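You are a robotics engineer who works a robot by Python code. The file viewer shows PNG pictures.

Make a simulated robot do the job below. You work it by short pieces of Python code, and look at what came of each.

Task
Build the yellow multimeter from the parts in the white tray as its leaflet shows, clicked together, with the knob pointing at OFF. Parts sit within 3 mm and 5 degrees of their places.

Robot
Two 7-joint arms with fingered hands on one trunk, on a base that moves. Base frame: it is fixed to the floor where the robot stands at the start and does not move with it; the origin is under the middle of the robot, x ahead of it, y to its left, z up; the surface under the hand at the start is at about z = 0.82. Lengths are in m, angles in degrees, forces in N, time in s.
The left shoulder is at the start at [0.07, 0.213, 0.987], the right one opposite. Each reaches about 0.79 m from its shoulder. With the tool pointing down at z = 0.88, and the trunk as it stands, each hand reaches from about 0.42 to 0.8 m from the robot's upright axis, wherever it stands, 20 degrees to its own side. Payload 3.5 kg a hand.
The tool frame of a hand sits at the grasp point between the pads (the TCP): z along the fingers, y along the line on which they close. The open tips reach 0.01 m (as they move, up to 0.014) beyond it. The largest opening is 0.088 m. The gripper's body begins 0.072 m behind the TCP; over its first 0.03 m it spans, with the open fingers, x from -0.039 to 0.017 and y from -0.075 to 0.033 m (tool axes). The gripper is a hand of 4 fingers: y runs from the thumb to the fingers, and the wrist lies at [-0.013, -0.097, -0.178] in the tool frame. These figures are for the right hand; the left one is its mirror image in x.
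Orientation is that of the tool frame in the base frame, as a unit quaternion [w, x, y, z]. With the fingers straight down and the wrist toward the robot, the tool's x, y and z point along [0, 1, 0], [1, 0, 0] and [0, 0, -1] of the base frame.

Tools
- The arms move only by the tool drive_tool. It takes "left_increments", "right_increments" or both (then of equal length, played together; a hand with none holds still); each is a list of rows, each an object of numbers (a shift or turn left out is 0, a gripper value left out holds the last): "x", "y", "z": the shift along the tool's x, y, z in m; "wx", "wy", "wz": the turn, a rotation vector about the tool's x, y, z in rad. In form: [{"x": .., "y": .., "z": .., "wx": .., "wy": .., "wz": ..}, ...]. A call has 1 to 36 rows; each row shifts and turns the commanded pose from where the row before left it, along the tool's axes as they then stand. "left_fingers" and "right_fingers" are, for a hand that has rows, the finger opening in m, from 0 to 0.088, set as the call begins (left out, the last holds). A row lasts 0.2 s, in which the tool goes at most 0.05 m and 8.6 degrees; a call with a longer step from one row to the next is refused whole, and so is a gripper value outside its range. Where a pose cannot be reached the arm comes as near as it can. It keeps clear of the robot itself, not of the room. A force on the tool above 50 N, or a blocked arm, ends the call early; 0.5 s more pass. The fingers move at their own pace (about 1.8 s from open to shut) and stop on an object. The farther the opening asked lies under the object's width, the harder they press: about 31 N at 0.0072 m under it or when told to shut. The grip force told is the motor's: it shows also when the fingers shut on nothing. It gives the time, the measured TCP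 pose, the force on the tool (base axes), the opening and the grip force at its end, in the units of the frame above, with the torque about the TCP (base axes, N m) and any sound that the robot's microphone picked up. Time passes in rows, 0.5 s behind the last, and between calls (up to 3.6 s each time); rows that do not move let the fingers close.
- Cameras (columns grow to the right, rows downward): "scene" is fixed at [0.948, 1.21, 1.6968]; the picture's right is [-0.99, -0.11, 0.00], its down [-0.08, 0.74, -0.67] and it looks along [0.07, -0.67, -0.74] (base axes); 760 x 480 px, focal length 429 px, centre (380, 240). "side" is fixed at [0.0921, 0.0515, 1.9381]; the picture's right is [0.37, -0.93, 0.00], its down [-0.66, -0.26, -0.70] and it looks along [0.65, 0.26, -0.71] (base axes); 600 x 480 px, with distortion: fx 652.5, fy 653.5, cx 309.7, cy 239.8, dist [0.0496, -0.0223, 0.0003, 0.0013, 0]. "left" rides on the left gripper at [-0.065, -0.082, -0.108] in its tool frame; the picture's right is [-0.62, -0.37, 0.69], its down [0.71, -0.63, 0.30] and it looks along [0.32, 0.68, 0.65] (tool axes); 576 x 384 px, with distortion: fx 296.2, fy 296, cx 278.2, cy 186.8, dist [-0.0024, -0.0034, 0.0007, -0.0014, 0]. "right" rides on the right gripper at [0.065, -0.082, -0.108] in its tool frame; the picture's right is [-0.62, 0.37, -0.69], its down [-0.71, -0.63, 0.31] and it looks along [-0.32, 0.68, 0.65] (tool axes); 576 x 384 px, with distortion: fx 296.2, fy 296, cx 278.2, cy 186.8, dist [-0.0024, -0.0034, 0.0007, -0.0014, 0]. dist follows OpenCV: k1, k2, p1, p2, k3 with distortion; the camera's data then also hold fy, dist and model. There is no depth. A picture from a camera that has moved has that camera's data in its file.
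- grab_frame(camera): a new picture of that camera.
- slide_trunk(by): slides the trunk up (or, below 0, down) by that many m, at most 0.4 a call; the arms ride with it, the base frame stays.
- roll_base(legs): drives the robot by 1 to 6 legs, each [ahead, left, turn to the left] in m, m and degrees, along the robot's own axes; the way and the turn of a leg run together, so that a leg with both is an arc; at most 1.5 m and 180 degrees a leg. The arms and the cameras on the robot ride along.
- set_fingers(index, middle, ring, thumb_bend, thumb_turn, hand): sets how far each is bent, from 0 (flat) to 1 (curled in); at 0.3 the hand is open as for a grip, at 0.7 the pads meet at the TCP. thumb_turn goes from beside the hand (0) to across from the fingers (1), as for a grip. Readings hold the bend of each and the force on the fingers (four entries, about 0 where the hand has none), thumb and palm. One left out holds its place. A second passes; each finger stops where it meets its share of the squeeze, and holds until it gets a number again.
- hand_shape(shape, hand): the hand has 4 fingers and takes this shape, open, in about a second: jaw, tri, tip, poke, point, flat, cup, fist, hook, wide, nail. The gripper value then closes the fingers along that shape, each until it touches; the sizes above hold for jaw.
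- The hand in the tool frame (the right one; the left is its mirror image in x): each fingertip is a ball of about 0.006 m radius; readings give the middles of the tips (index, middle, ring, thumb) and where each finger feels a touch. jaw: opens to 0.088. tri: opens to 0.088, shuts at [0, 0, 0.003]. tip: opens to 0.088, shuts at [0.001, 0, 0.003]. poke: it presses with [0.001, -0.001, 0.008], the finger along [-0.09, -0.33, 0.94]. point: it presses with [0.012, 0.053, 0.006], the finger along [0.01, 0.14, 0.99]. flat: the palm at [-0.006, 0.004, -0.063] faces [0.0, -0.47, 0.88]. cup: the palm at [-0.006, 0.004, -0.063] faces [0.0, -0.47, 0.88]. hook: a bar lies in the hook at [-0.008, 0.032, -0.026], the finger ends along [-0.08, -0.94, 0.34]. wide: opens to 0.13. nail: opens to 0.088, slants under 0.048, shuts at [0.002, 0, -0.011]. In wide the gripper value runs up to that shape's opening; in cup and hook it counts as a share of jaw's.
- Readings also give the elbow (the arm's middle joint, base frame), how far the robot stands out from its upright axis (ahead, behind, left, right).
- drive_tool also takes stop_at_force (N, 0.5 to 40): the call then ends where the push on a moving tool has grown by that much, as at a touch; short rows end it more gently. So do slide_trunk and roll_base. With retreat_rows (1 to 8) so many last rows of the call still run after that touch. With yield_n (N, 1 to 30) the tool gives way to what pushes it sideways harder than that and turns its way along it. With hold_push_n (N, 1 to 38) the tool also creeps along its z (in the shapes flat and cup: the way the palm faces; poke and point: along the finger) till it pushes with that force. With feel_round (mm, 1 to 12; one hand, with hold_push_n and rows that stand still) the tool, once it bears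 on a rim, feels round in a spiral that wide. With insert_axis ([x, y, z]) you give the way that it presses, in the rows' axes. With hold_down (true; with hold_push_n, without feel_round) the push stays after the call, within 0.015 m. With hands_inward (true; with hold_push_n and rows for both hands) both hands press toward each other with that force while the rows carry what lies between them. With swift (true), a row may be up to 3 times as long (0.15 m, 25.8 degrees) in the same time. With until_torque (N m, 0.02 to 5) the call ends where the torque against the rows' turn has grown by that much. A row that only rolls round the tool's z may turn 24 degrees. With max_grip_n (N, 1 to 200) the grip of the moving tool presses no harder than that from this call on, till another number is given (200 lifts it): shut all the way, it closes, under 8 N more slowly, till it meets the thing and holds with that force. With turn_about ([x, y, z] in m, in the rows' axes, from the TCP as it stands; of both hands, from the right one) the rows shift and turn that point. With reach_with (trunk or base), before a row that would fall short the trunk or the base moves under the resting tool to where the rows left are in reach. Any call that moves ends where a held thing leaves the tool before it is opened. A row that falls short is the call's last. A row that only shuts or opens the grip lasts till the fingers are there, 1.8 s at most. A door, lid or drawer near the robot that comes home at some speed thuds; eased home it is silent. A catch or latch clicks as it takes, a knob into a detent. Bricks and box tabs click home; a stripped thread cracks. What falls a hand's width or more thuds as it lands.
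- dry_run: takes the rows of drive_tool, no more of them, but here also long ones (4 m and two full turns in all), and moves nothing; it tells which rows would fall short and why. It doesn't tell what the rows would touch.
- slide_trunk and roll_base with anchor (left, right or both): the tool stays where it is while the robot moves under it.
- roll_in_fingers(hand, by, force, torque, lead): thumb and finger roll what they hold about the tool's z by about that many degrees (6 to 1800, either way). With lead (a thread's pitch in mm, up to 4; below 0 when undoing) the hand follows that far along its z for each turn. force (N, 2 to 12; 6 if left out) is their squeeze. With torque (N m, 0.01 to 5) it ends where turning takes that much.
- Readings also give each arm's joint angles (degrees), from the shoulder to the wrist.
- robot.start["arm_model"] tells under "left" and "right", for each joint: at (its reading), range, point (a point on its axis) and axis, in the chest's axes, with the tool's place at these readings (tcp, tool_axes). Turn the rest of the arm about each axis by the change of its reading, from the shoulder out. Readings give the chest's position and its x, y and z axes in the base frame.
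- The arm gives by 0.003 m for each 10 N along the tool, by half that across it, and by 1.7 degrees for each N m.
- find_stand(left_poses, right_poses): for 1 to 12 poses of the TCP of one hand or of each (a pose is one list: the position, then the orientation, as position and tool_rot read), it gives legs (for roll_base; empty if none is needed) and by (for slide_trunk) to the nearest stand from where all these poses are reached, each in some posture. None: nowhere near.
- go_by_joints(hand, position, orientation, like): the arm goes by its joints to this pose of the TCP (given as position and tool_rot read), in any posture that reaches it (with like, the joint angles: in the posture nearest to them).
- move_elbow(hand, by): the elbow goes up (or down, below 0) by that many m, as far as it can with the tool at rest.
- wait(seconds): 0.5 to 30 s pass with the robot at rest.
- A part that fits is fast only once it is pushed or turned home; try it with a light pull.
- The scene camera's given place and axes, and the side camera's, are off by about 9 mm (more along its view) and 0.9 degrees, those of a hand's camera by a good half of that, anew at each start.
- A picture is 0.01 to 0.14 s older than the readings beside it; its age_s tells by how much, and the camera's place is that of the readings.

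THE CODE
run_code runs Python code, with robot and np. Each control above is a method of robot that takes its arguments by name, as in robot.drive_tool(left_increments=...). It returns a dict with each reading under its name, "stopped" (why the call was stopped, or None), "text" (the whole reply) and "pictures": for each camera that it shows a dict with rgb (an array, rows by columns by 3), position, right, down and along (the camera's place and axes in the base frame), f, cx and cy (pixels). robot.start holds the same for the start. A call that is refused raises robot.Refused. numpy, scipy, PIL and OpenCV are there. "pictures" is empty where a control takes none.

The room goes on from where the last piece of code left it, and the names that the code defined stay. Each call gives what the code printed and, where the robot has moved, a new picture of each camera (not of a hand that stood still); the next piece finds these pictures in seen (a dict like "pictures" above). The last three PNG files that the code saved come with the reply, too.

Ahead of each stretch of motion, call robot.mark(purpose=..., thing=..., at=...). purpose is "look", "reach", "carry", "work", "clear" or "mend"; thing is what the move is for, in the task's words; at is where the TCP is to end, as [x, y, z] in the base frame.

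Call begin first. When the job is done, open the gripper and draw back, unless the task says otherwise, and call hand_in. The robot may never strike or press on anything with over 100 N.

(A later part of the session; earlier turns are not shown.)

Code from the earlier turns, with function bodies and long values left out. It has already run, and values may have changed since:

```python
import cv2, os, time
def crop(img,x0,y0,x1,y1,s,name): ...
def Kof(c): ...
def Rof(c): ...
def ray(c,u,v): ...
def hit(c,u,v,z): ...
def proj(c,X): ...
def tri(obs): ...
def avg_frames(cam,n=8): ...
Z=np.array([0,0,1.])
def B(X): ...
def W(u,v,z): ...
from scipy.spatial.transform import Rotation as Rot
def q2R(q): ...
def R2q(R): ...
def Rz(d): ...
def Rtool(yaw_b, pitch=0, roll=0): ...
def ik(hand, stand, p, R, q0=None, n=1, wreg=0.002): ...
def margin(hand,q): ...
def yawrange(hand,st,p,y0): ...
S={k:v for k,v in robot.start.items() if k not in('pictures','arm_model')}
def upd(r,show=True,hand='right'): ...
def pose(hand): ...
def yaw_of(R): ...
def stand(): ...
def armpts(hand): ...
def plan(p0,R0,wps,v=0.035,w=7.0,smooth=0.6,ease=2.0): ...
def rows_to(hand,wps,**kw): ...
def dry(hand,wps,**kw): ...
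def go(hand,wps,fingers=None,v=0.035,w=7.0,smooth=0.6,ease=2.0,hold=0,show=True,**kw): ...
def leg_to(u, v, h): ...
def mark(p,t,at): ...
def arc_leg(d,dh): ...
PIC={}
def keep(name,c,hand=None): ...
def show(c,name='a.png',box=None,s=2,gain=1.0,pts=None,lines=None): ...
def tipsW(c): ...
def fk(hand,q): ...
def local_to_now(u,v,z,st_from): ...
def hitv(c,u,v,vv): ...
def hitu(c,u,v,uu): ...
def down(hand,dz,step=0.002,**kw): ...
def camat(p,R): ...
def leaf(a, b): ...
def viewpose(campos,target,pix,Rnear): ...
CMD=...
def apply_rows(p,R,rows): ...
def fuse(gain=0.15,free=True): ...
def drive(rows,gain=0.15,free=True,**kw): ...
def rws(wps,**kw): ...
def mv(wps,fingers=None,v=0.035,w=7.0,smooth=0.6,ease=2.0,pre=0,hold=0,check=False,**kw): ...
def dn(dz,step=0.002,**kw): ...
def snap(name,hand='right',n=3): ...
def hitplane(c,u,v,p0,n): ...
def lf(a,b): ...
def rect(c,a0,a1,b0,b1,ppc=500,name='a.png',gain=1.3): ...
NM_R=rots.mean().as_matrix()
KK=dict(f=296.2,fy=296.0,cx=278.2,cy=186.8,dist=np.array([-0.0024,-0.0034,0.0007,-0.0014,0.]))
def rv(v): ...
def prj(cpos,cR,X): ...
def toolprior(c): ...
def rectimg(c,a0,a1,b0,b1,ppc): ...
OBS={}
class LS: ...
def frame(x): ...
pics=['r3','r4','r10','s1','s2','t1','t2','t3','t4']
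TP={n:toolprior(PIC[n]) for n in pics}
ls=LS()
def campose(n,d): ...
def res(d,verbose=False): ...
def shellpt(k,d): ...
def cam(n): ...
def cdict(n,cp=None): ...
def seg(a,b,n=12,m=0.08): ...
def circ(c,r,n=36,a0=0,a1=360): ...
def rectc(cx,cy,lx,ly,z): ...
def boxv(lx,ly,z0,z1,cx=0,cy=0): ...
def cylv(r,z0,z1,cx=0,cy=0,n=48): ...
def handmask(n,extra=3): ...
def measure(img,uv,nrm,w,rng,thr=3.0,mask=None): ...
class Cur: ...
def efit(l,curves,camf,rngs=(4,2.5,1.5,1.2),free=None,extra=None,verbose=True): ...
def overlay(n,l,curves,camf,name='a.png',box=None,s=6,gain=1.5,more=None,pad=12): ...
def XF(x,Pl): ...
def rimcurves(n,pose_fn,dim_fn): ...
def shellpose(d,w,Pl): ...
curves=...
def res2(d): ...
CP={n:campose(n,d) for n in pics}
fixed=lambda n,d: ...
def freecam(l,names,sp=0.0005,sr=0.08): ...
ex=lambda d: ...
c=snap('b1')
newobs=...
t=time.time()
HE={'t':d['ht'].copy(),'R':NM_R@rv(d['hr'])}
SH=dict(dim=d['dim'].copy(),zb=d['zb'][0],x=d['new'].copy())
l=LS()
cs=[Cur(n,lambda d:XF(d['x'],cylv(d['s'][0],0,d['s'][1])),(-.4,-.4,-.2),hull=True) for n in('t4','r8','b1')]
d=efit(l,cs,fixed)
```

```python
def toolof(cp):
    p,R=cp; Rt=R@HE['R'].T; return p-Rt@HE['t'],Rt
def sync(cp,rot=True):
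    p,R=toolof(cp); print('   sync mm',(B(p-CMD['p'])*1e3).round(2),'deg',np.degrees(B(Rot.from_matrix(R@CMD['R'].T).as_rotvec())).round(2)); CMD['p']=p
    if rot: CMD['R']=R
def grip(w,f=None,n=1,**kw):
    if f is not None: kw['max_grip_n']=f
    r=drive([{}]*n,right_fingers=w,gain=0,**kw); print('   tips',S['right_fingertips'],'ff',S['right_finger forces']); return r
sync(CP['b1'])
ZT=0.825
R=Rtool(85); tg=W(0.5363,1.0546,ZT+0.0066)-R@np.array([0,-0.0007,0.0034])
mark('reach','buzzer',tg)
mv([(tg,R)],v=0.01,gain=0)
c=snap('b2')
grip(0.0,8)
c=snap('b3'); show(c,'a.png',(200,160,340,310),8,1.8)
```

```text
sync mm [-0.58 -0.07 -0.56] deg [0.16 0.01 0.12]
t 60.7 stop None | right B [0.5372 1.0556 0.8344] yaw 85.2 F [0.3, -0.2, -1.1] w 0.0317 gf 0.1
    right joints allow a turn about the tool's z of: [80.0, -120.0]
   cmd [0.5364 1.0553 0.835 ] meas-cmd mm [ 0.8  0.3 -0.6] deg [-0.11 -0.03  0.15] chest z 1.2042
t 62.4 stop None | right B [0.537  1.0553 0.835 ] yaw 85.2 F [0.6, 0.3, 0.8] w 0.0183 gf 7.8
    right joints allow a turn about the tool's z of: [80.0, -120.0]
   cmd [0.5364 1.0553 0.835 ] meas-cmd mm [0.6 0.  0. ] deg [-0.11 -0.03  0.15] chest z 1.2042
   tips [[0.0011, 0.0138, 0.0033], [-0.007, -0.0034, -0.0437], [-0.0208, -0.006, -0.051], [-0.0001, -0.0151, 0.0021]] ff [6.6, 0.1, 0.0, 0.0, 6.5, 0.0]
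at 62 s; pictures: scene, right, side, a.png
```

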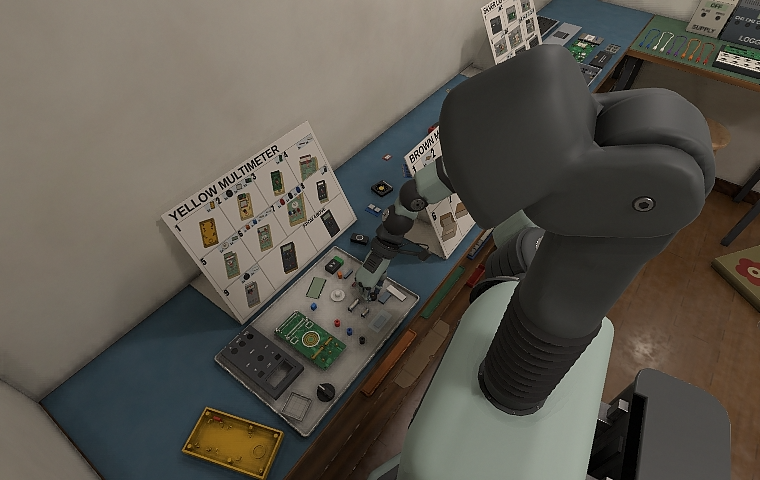

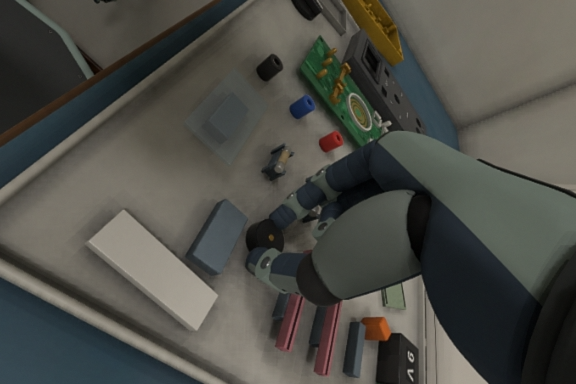

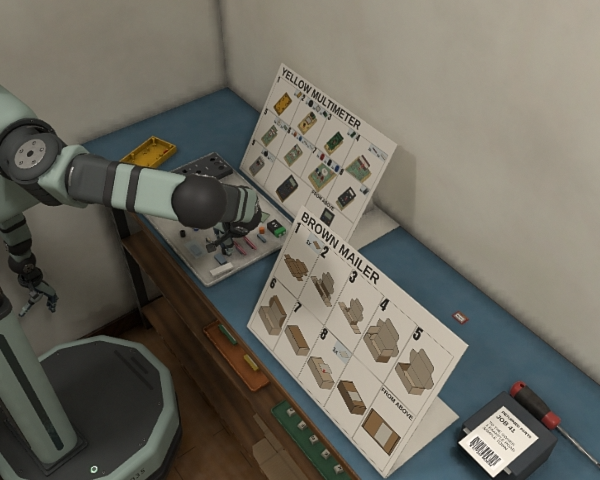

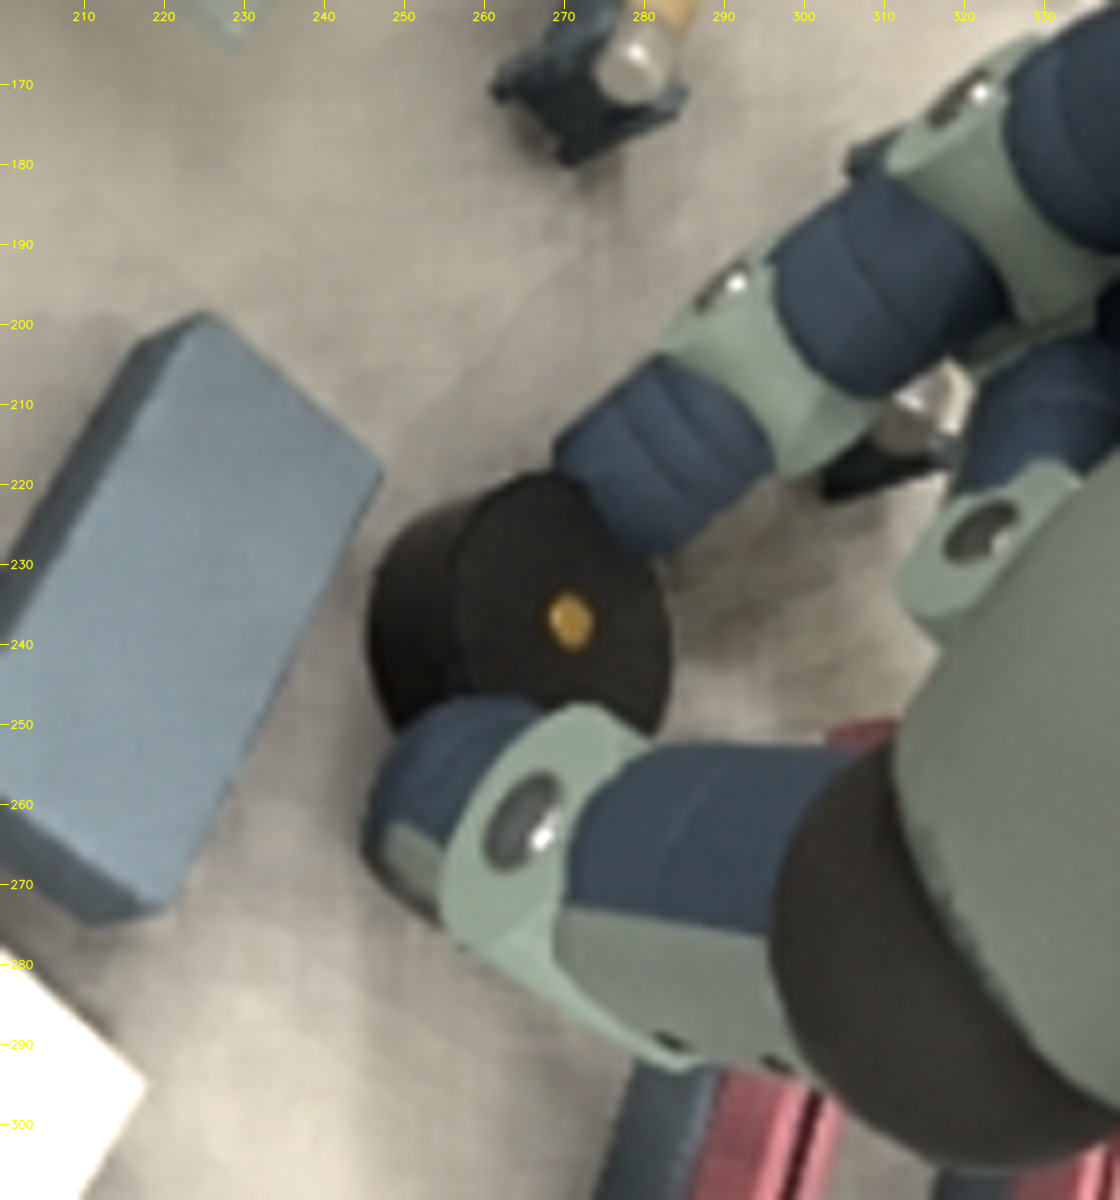

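```python
def SW(x,y,z): return XF([SH['x'][0],SH['x'][1],SH['zb'],SH['x'][2]],[[x,y,z]])[0]
mark('carry','buzzer',SW(-0.05,0,0.012))
mv([(CMD['p']+0.035*Z,CMD['R'])],v=0.015)
print(S['right_fingertips'],S['right_finger forces'])
c=snap('b4'); show(c,'a.png',(200,160,340,310),8,1.8)
```

```text
t 63.7 stop None | right B [0.5367 1.0563 0.8705] yaw 85.2 F [-0.5, 0.7, 0.0] w 0.0178 gf 8.0
    right joints allow a turn about the tool's z of: [80.0, -110.0]
   cmd [0.5364 1.0553 0.87  ] meas-cmd mm [0.4 1.  0.5] deg [-0.11 -0.03  0.15] chest z 1.2042
[[-0.0002, 0.0132, 0.0034], [-0.007, -0.0013, -0.0491], [-0.0208, -0.0035, -0.0555], [-0.0001, -0.0151, 0.0021]] [6.5, 0.0, 0.0, 0.1, 6.6, 0.1]
at 64 s; pictures: scene, right, side, a.png
```

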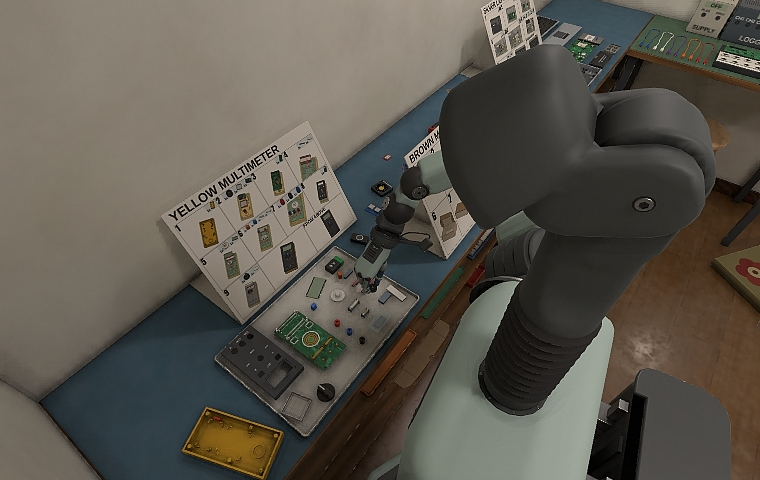

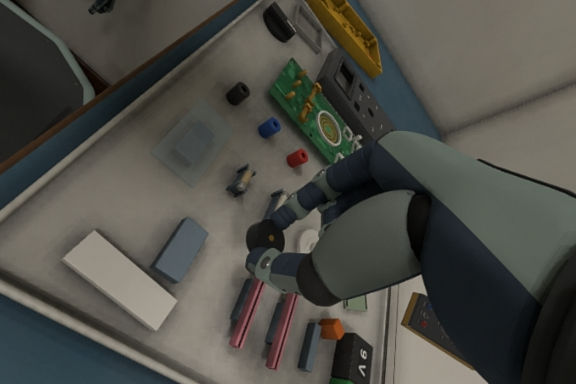

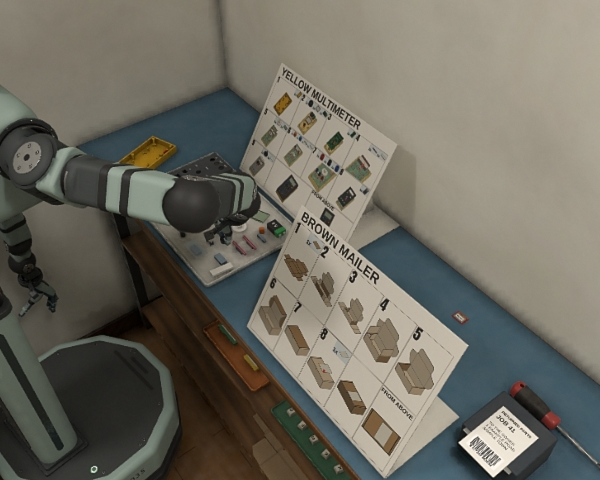

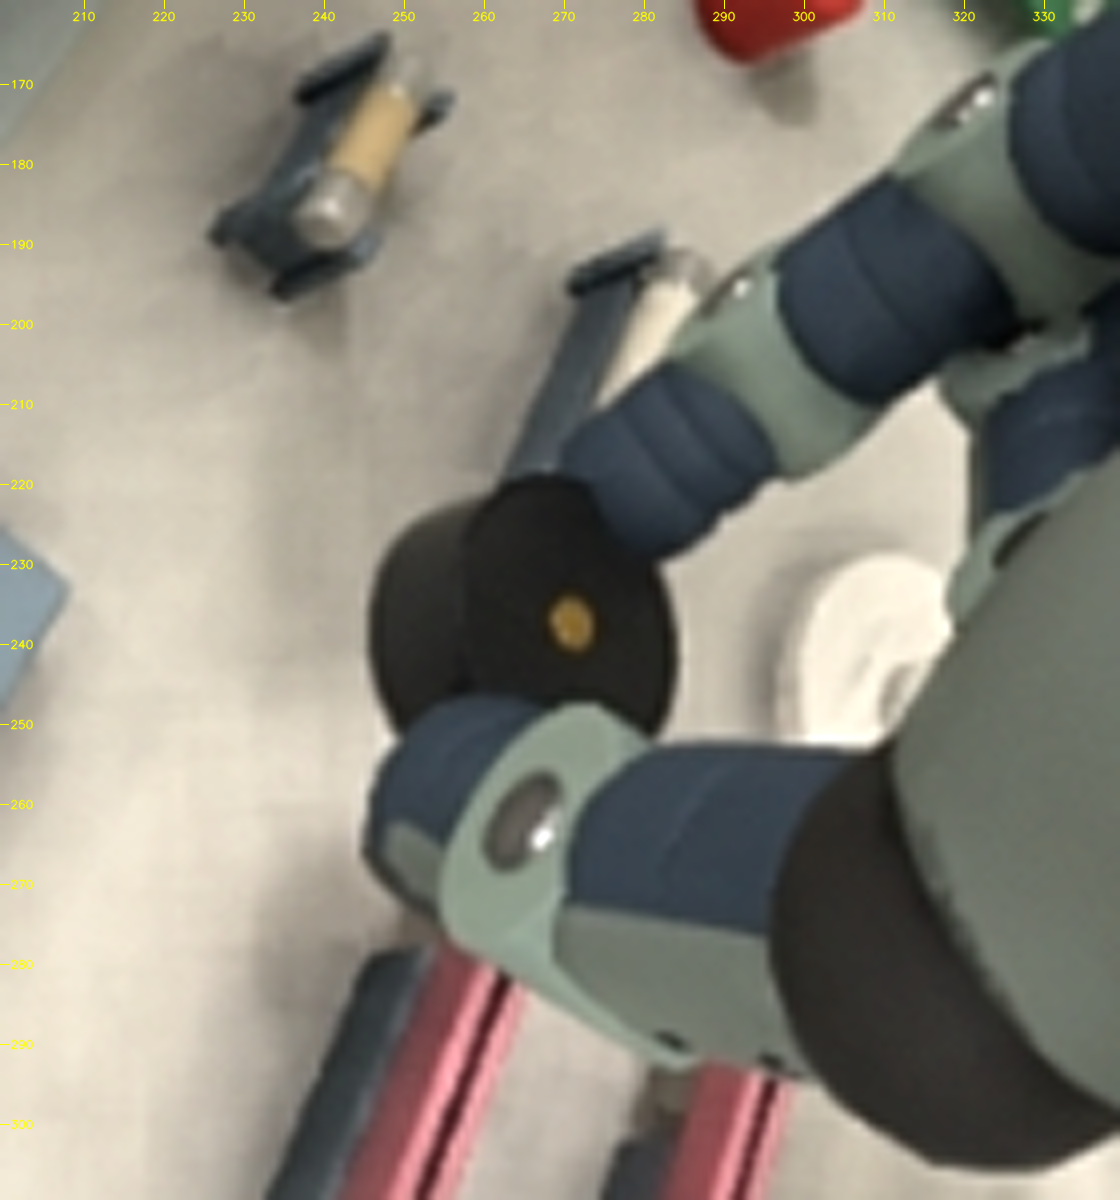

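```python
R=Rtool(95); hov=SW(-0.05,0,0.0054+0.005)-R@np.array([0,-0.0007,0.010])
mark('carry','buzzer',hov-0.008*Z)
mv([(W(0.535,1.12,0.895),Rtool(87)),(np.r_[hov[:2],0.895],R),(hov,R)],check=True)
c=snap('b5')
def shellfit(n,extra_curves=None,show_=None,move=0.0003,rng=(4,2.5,1.5,1.2)):
    l=LS(); l.add('sx',SH['x'],[move,move,move/0.06]); cf=freecam(l,[n],0.0006,0.1)
    pf=lambda d,Pl: XF([d['sx'][0],d['sx'][1],SH['zb'],d['sx'][2]],Pl)
    cs=rimcurves(n,pf,lambda d:SH['dim'])
    if extra_curves: cs+=extra_curves(n,pf)
    d=efit(l,cs,cf,rngs=rng); CP[n]=cf(n,d); print('   shell',d['sx'],'moved mm',((d['sx']-SH['x'])*[1e3,1e3,57.3]).round(2),'cam sd',(l.sd['dp'+n]*1e3).round(2))
    SH['x']=d['sx'].copy()
    if show_: overlay(n,l,cs,lambda n,d:CP[n],show_,None,None,1.7)
    return l,cs
l,cs=shellfit('b5',show_='a.png')
show(c,'b.png',(200,160,340,310),8,2.0,lines=[prj(*CP['b5'],XF([*SH['x'][:2],SH['zb'],SH['x'][2]],circ([-0.05,0,0.0054],r,49,0,359.9))) for r in (0.0105,0.0121)])
```

```text
t 68.0 stop None | right B [0.4954 1.4558 0.842 ] yaw 94.9 F [-0.1, 0.2, 0.0] w 0.0164 gf 8.3
    right joints allow a turn about the tool's z of: [90.0, -70.0]
   cmd [0.4956 1.4574 0.8427] meas-cmd mm [-0.2 -1.6 -0.7] deg [-0.18 -0.18 -0.12] chest z 1.2027
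  fit b5 n 104 med|e| 0.11 rms 0.17
   shell [0.5423 1.4742 0.36  ] moved mm [-0.15 -0.11  0.06] cam sd [0.28 0.28 0.14]
at 68 s; pictures: scene, right, side, a.png, b.png
```

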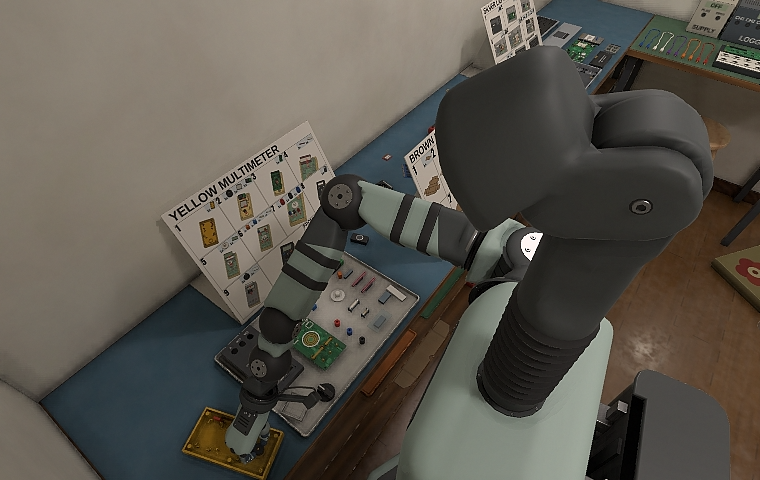

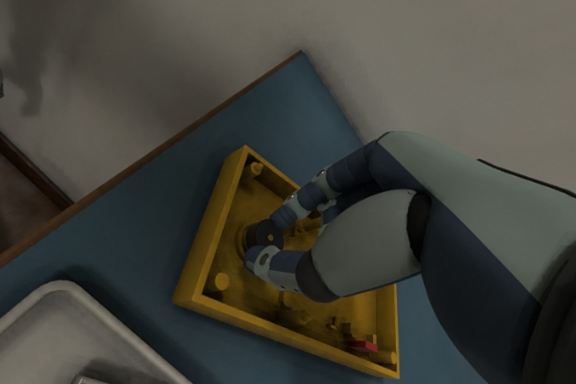

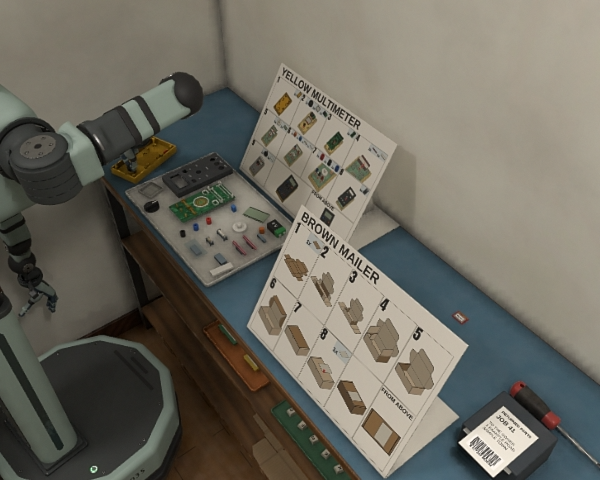

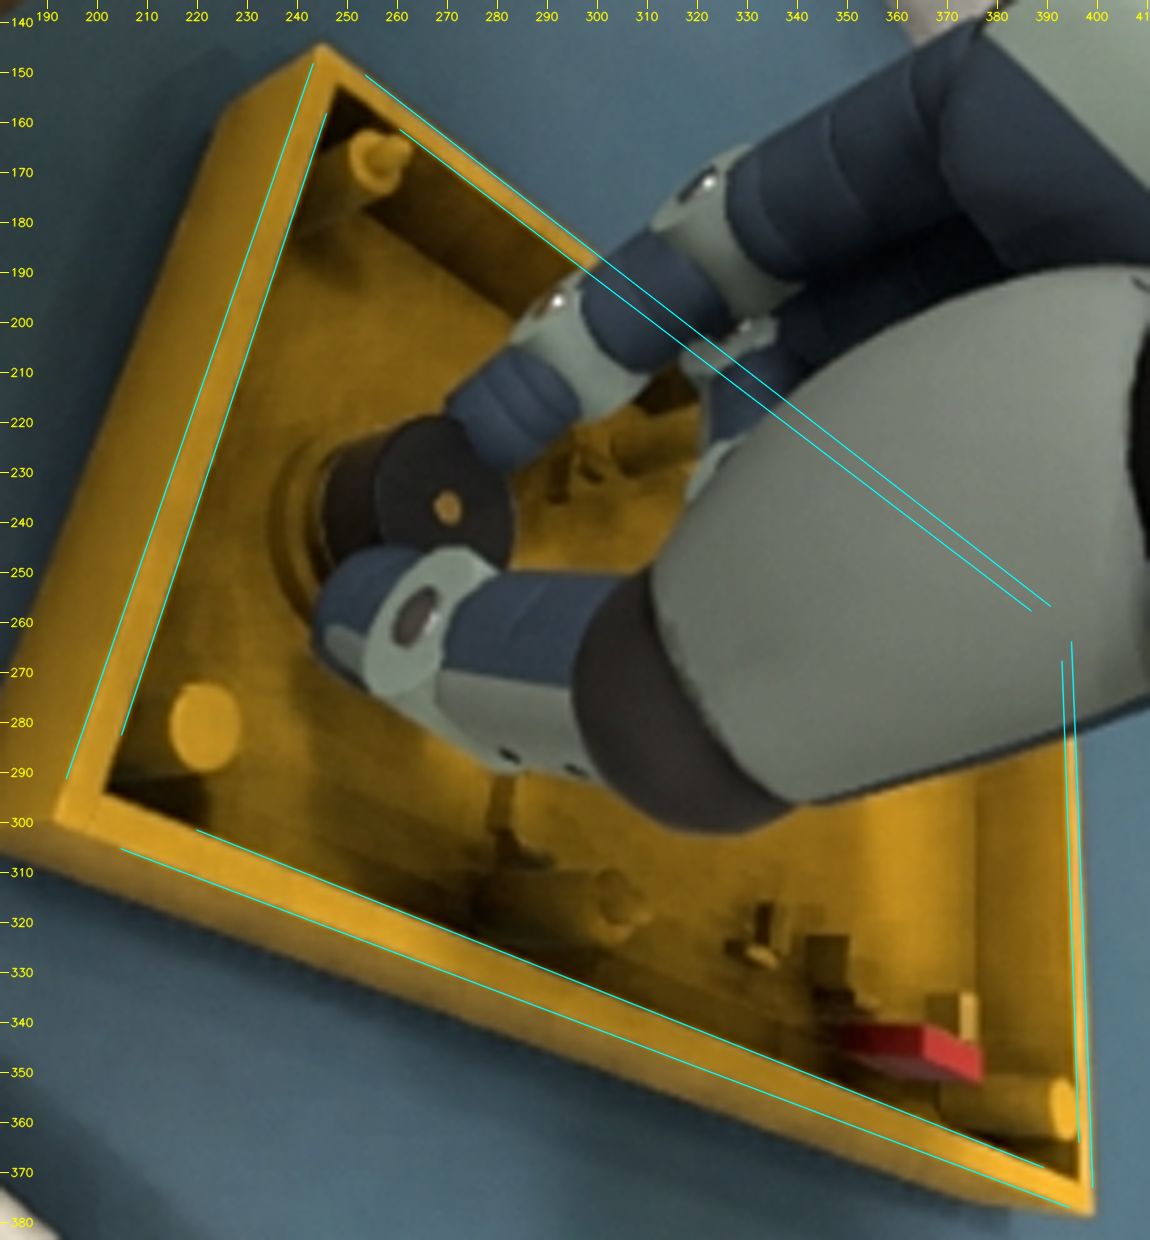

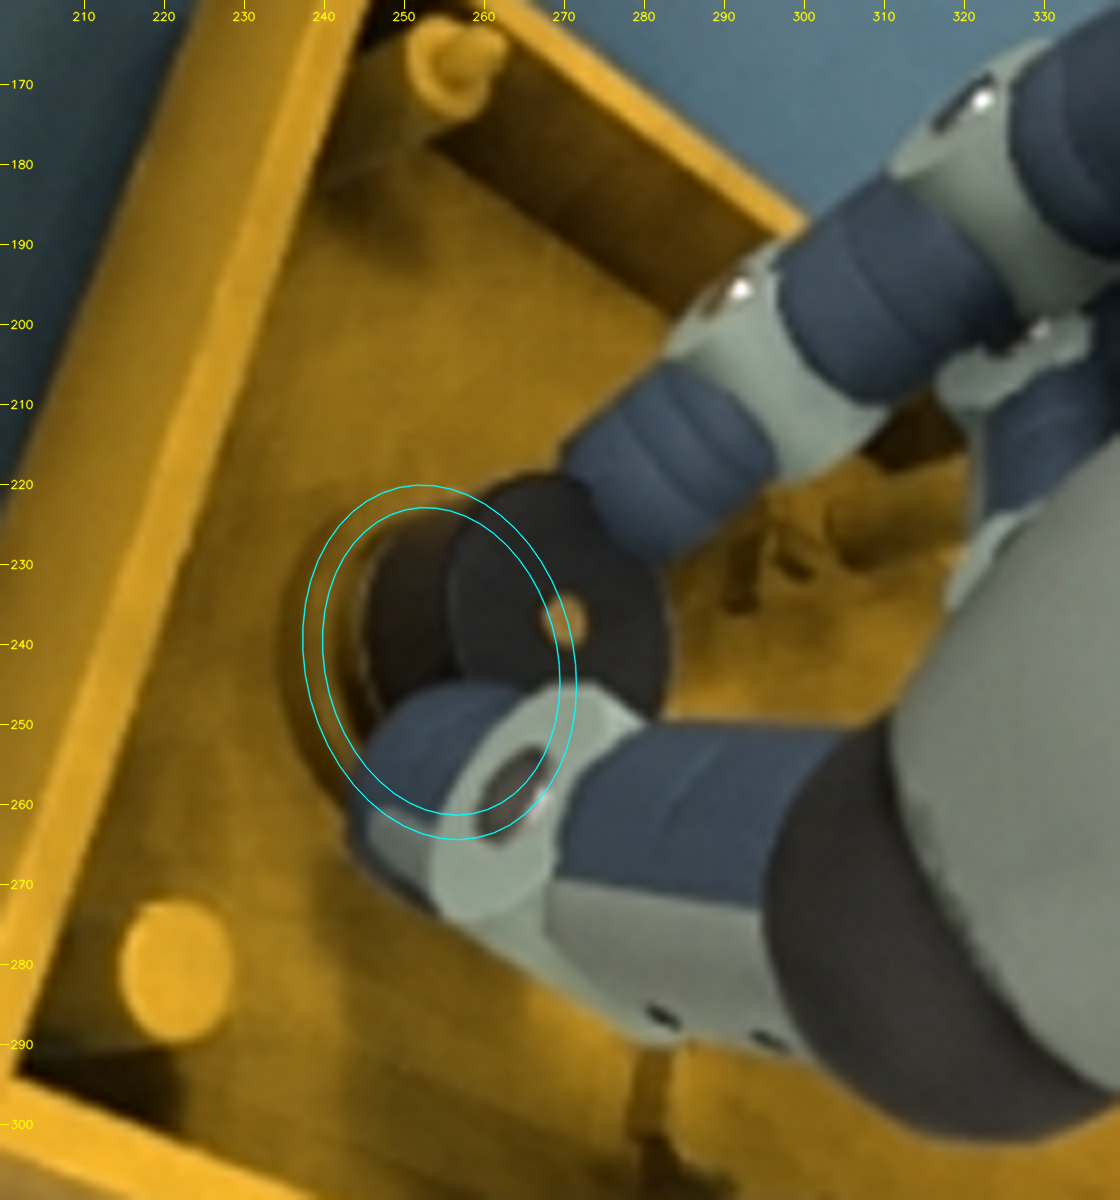

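```python
TC=lambda: dict(KK,position=HE['t'],right=HE['R'][:,0],down=HE['R'][:,1],along=HE['R'][:,2])
# locate the gripping picture by the two risers' corners and other known points
def pnp(n,obs,sig=0.3):
    l=LS(); cf=freecam(l,[n],0.0006,0.1); X=np.array([x for x,_ in obs]); uv=np.array([u for _,u in obs])
    d=l.solve(lambda d:(prj(*cf(n,d),X)-uv)/sig); CP[n]=cf(n,d); print('   pnp',n,(prj(*CP[n],X)-uv).round(1).tolist(),(l.sd['dp'+n]*1e3).round(2)); return CP[n]
pnp('b3',[(ls.v['ris1'],(247.7,218.3)),(ls.v['ris2'],(225.3,197.8))])
X=hit(cdict('b3'),270.9,237.1,0.8332); p,R=toolof(CP['b3']); print('dot in tool at grip',R.T@(X-p),B(X),B(p))
ih=hit(TC(),270.1,237.0,(R.T@(X-p))[2]+0.0002); print('now',ih,S['right_fingertips'])
sync(CP['b5'])
R=Rtool(yaw_of(CMD['R'])); tg=SW(-0.05,0,0.0054+0.0015+0.008)-R@ih; print('shift mm',B(tg-CMD['p'])*1e3)
mv([(tg,R)],v=0.003,gain=0)
c=snap('b6'); show(c,'b.png',(200,160,340,310),8,2.0)
```

```text
pnp b3 [[-0.1, -0.4], [0.0, 0.3]] [0.34 0.21 0.45]
dot in tool at grip [ 0.0012 -0.0009  0.001 ] [0.5357 1.0551 0.8332] [0.537  1.0559 0.8342]
now [ 0.0016 -0.001   0.0012] [[-0.0002, 0.0132, 0.0034], [-0.0074, -0.002, -0.0502], [-0.021, -0.003, -0.0567], [0.0007, -0.0133, 0.0015]]
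   sync mm [ 0.25 -0.79  0.23] deg [-0.17 -0.05 -0.07]
shift mm [ 1.1729  1.317  -4.4364]
t 69.1 stop None | right B [0.4987 1.4591 0.8388] yaw 94.9 F [0.2, 0.2, 0.5] w 0.0165 gf 8.5
    right joints allow a turn about the tool's z of: [90.0, -70.0]
   cmd [0.497  1.4577 0.8384] meas-cmd mm [1.7 1.4 0.4] deg [ 0.11  0.4  -0.03] chest z 1.2027
at 69 s; pictures: scene, right, side, b.png
```

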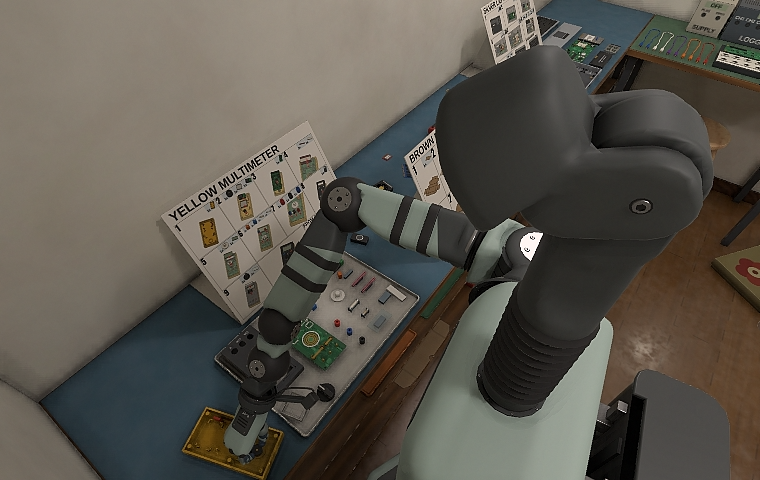

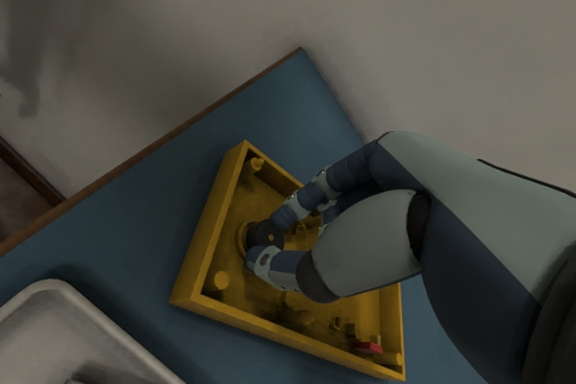

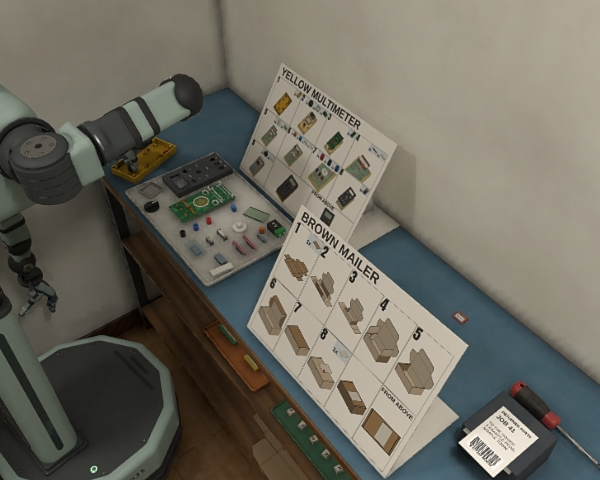

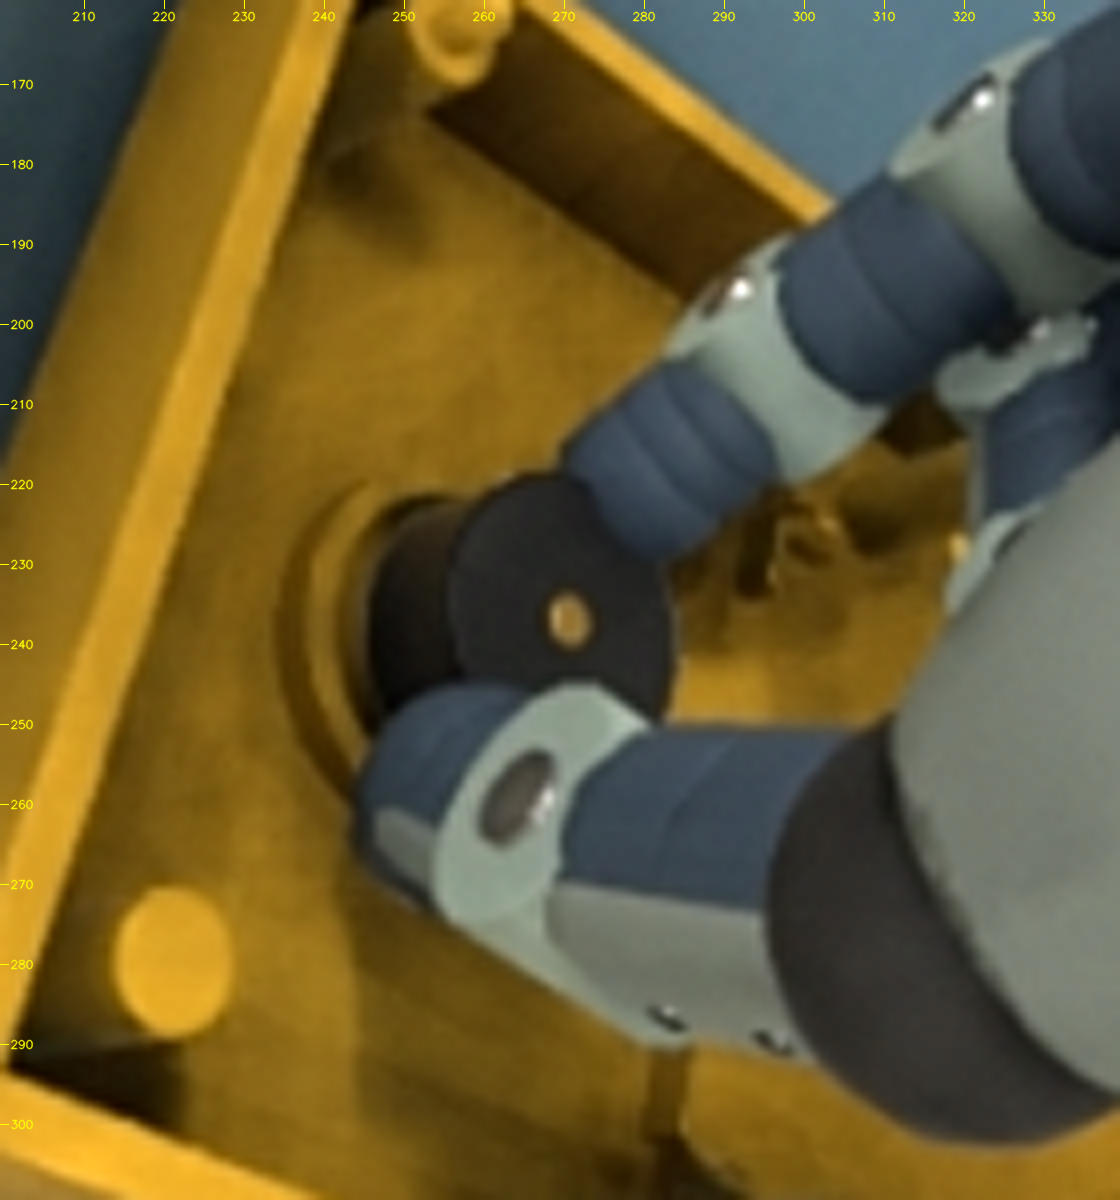

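```python
def toshell(X):
    p,R=frame([SH['x'][0],SH['x'][1],SH['zb'],SH['x'][2]]); return (np.asarray(X)-p)@R
l,cs=shellfit('b6',move=0.00001)
sync(CP['b6'])
print('buzzer top in shell mm',toshell(CMD['p']+CMD['R']@ih)*1e3)
print(S['right_joint angles'])
```

```text
fit b6 n 104 med|e| 0.10 rms 0.17
   shell [0.5423 1.4742 0.36  ] moved mm [-0.  0. -0.] cam sd [0.1  0.04 0.13]
   sync mm [ 1.31  0.83 -0.1 ] deg [ 0.11  0.29 -0.01]
buzzer top in shell mm [-48.483    0.3167  14.8037]
[93.7, 2.2, 53.4, 93.9, 16.3, 1.5, -85.5]
at 69 s; pictures: none, as the robot has not moved
```

```python
tg=SW(-0.05,0,0.0054+0.001+0.008)-CMD['R']@ih; print('shift mm',B(tg-CMD['p'])*1e3)
mv([(tg,CMD['R'])],v=0.003,gain=0,hold=1)
c=snap('b7'); l,cs=shellfit('b7',move=0.00001); sync(CP['b7'])
print('buzzer top in shell mm',toshell(CMD['p']+CMD['R']@ih)*1e3,S['right_joint angles'])
show(c,'b.png',(200,160,340,310),8,2.0)
```

```text
shift mm [-1.3082 -0.8308 -0.4037]
t 69.6 stop None | right B [0.4978 1.458  0.8388] yaw 94.9 F [0.2, 0.5, 0.1] w 0.0165 gf 8.2
    right joints allow a turn about the tool's z of: [90.0, -70.0]
   cmd [0.497  1.4577 0.8379] meas-cmd mm [0.8 0.3 0.9] deg [ 0.04  0.   -0.02] chest z 1.2027
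  fit b7 n 105 med|e| 0.10 rms 0.16
   shell [0.5423 1.4742 0.36  ] moved mm [ 0.  0. -0.] cam sd [0.1  0.04 0.13]
   sync mm [-0.53  0.12 -0.05] deg [ 0.04 -0.01  0.05]
buzzer top in shell mm [-50.4545   0.297   14.351 ] [93.7, 2.3, 53.4, 94.4, 16.3, 1.9, -85.5]
at 70 s; pictures: scene, side, b.png
```

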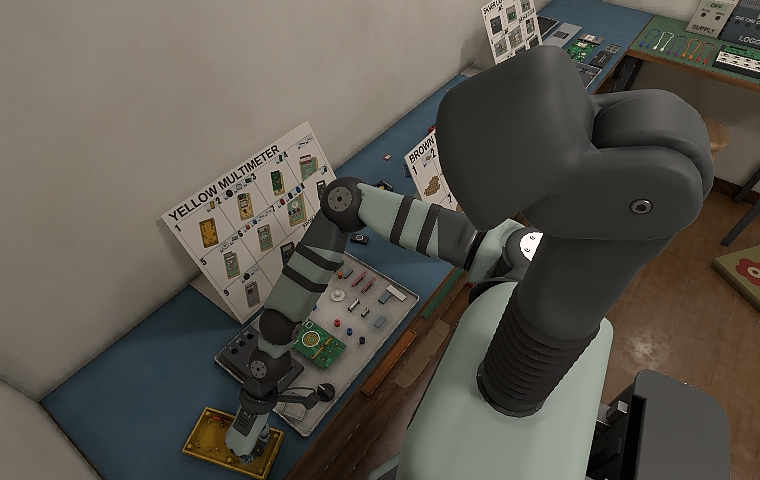

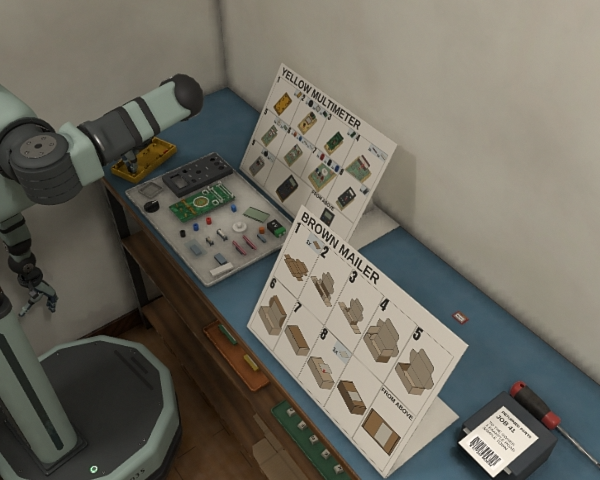

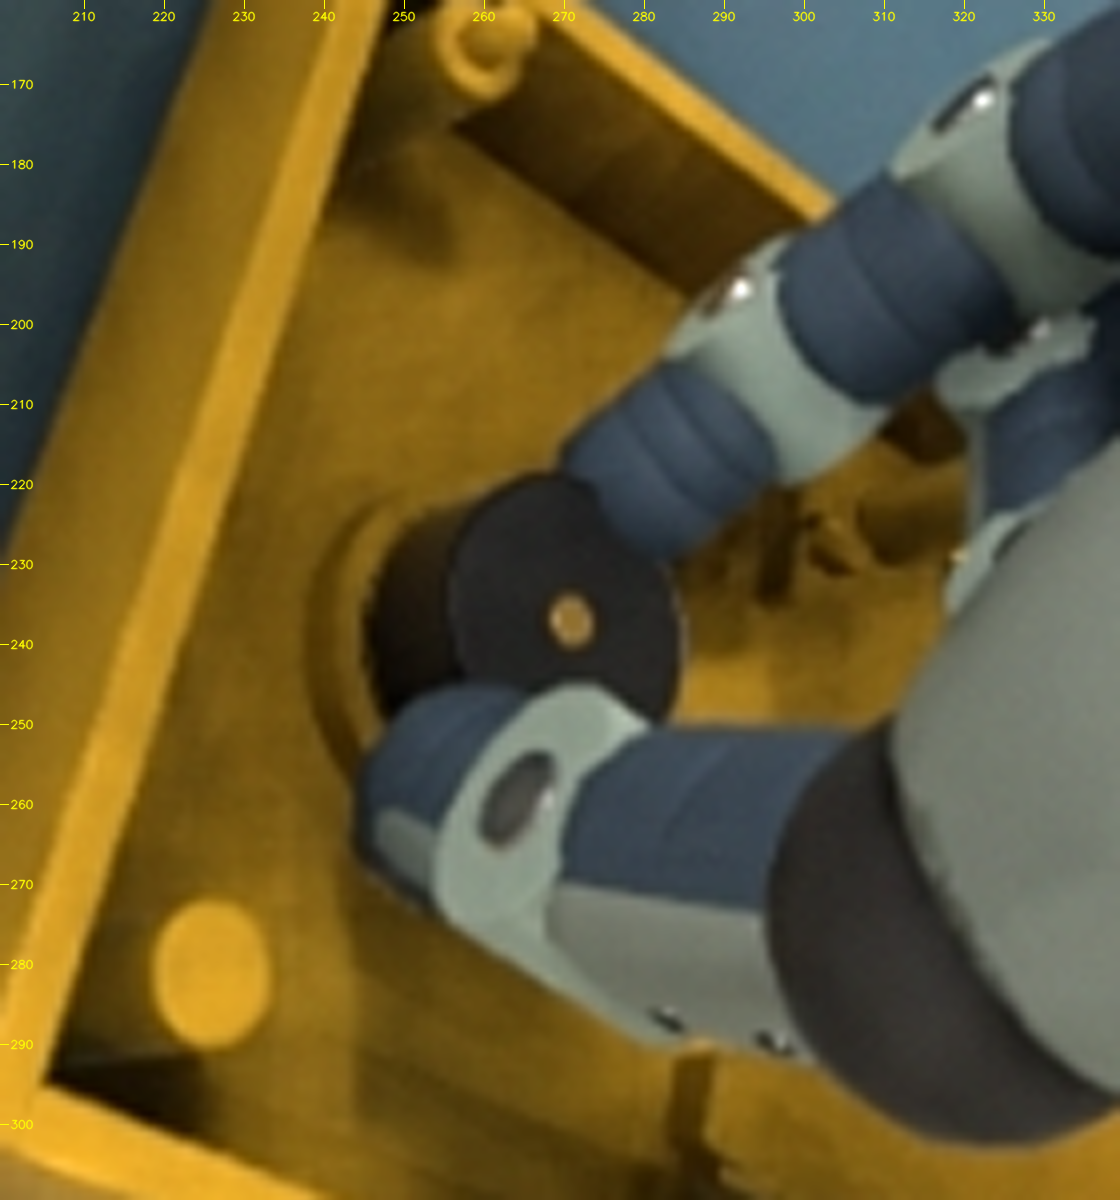

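```python
mark('work','buzzer',CMD['p']-0.004*Z)
dn(0.006,step=0.0007,stop_at_force=5)
c=snap('b8'); l,cs=shellfit('b8'); sync(CP['b8'])
print('buzzer top in shell mm',toshell(CMD['p']+CMD['R']@ih)*1e3,S['right_fingertips'],S['right_finger forces'])
show(c,'b.png',(200,160,340,310),8,2.0,lines=[prj(*CP['b8'],XF([*SH['x'][:2],SH['zb'],SH['x'][2]],circ([-0.05,0,0.0103],0.01,49,0,359.9)))],pts=prj(*CP['b8'],SW(-0.05,0,0.0103)))
print([l for l in S['text'].split('\n') if 'touch' in l or 'sound' in l])
```

```text
t 72.1 stop stopped in row 9 (right hand): the force on the tool changed by as much as was asked; the commanded pose now lies on the row's line, as far along as the tool got | right B [0.4978 1.458  0.8339] yaw 94.9 F [-0.4, -0.6, 1.7] w 0.0168 gf 8.3
    right joints allow a turn about the tool's z of: [90.0, -70.0] | heard: snap | stopped in row 9 (right hand): the force on the tool changed by as much as was asked; the commanded pose now lies on the row's line, as far along as the tool got
   cmd [0.4965 1.4578 0.8339] meas-cmd mm [1.3 0.2 0. ] deg [-0.1  -0.02 -0.07] chest z 1.2027
  fit b8 n 106 med|e| 0.11 rms 0.20
   shell [0.5424 1.4742 0.3598] moved mm [ 0.04  0.04 -0.01] cam sd [0.28 0.28 0.13]
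   sync mm [-0.   -0.03  0.54] deg [-0.01 -0.02 -0.03]
buzzer top in shell mm [-50.5205   0.2387  10.9736] [[-0.0002, 0.0132, 0.0034], [-0.0074, -0.002, -0.0502], [-0.021, -0.003, -0.0567], [-0.0002, -0.0131, 0.001]] [7.0, 0.1, 0.0, 0.1, 7.2, 0.0]
['right_touch: [[-0.0001, 0.0093, 0.0025], -, -, [0.0005, -0.0104, 0.002]]']
at 72 s; pictures: scene, right, side, b.png
```

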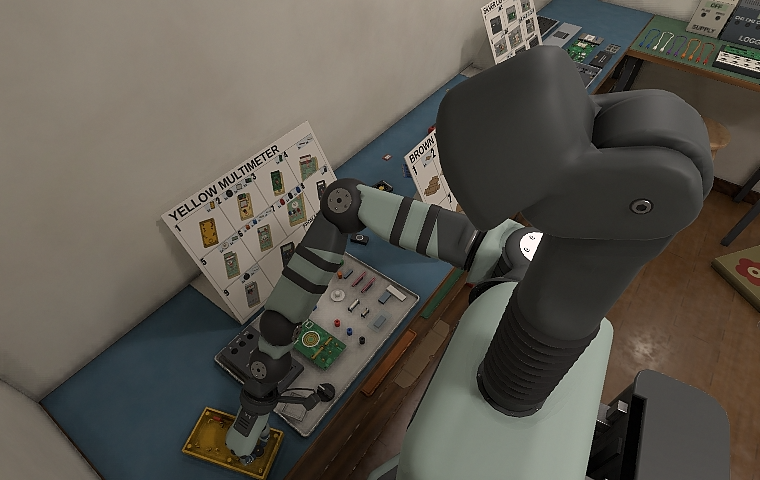

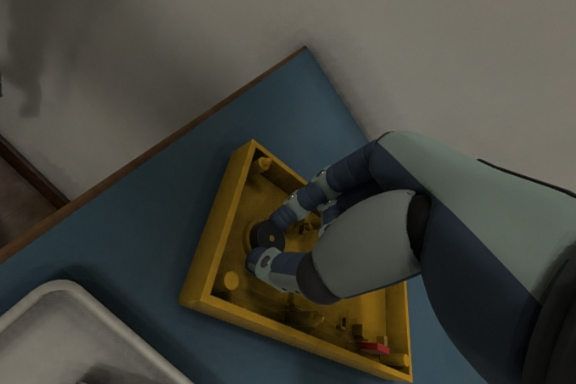

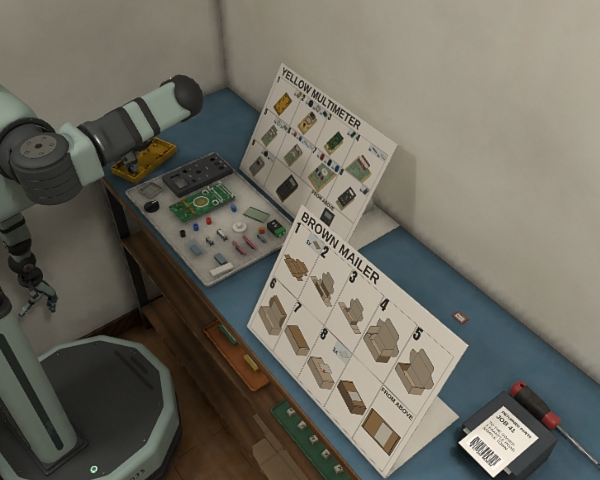

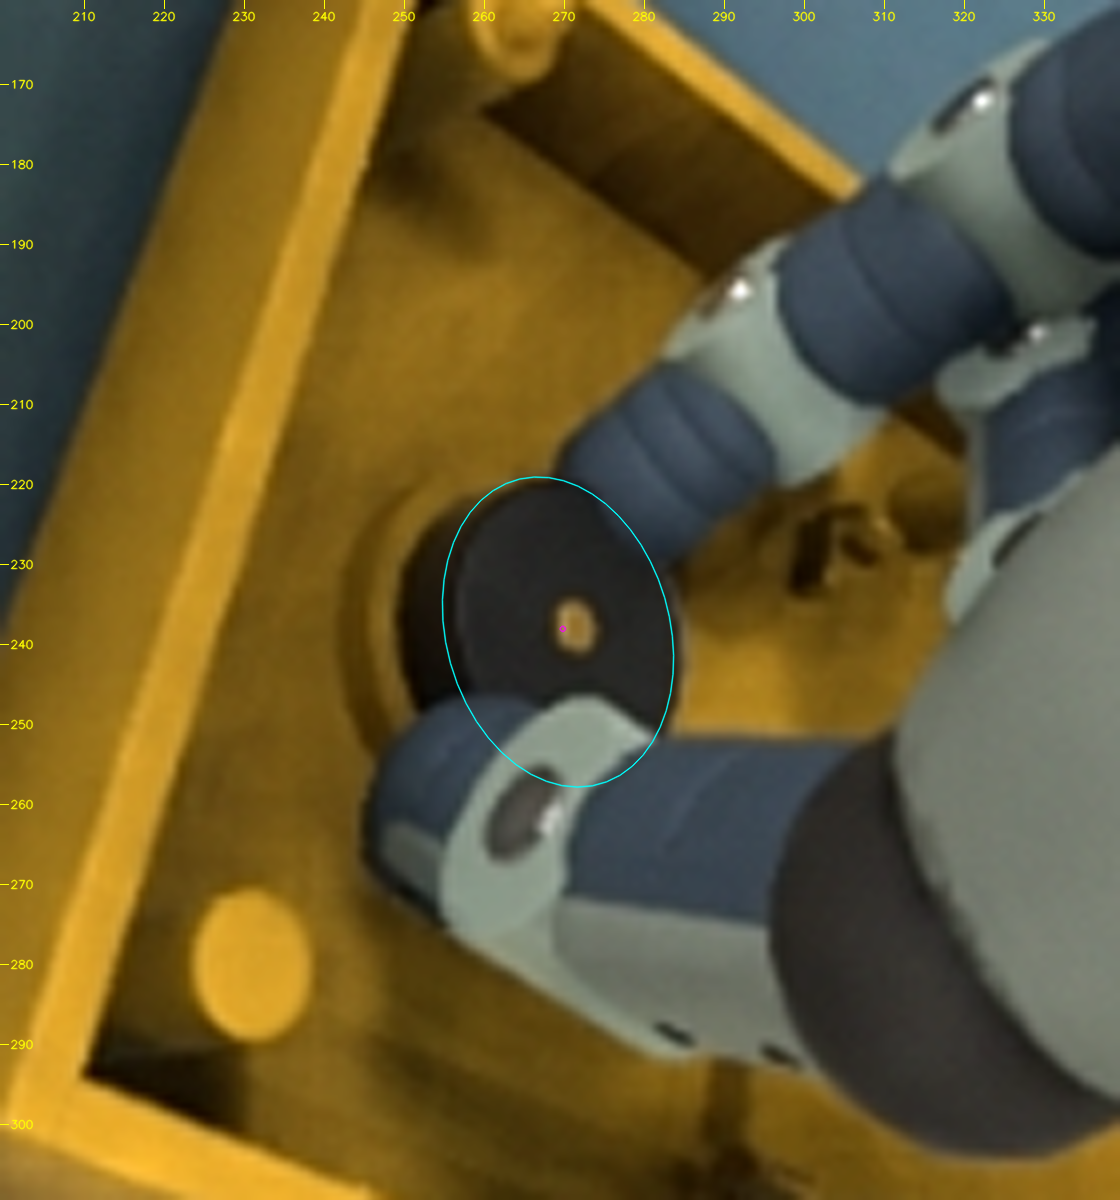

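```python
dn(-0.0025,step=0.00125)
c=snap('b9')
def flow(a,b,pts,win=15):
    ga=cv2.cvtColor(PIC[a]['rgb'],cv2.COLOR_RGB2GRAY).astype(np.float32);gb=cv2.cvtColor(PIC[b]['rgb'],cv2.COLOR_RGB2GRAY).astype(np.float32)
    out=[]
    for x,y in pts:
        x=int(round(x));y=int(round(y));h=win//2;m=8
        T=ga[y-h:y+h+1,x-h:x+h+1];Wn=gb[y-h-m:y+h+m+1,x-h-m:x+h+m+1]
        r=cv2.matchTemplate(Wn,T,cv2.TM_CCOEFF_NORMED); j,i=np.unravel_index(r[1:-1,1:-1].argmax(),(2*m-1,2*m-1)); j+=1;i+=1
        di=.5*(r[j,i-1]-r[j,i+1])/(r[j,i-1]-2*r[j,i]+r[j,i+1]);dj=.5*(r[j-1,i]-r[j+1,i])/(r[j-1,i]-2*r[j,i]+r[j+1,i])
        out.append([i-m+di,j-m+dj,r[j,i]])
    return np.array(out).round(2)
print('post, corner, far corner, dot, tray',flow('b8','b9',[(231,280),(254,141),(405,365),(271,238),(62,283)]).tolist())
show(c,'b.png',(200,160,340,310),8,2.0)
```

```text
t 72.7 stop None | right B [0.4974 1.4579 0.836 ] yaw 94.9 F [0.1, -0.2, -0.9] w 0.0168 gf 7.9
    right joints allow a turn about the tool's z of: [90.0, -70.0]
   cmd [0.4965 1.4578 0.8369] meas-cmd mm [ 1.   0.1 -0.9] deg [-0.13  0.1  -0.04] chest z 1.2027
post, corner, far corner, dot, tray [[-0.23, 0.19, 0.97], [-0.61, -0.15, 0.97], [-1.78, -1.13, 0.99], [-0.64, -0.02, 0.95], [-0.37, -2.7, 0.97]]
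at 73 s; pictures: scene, side, b.png
```

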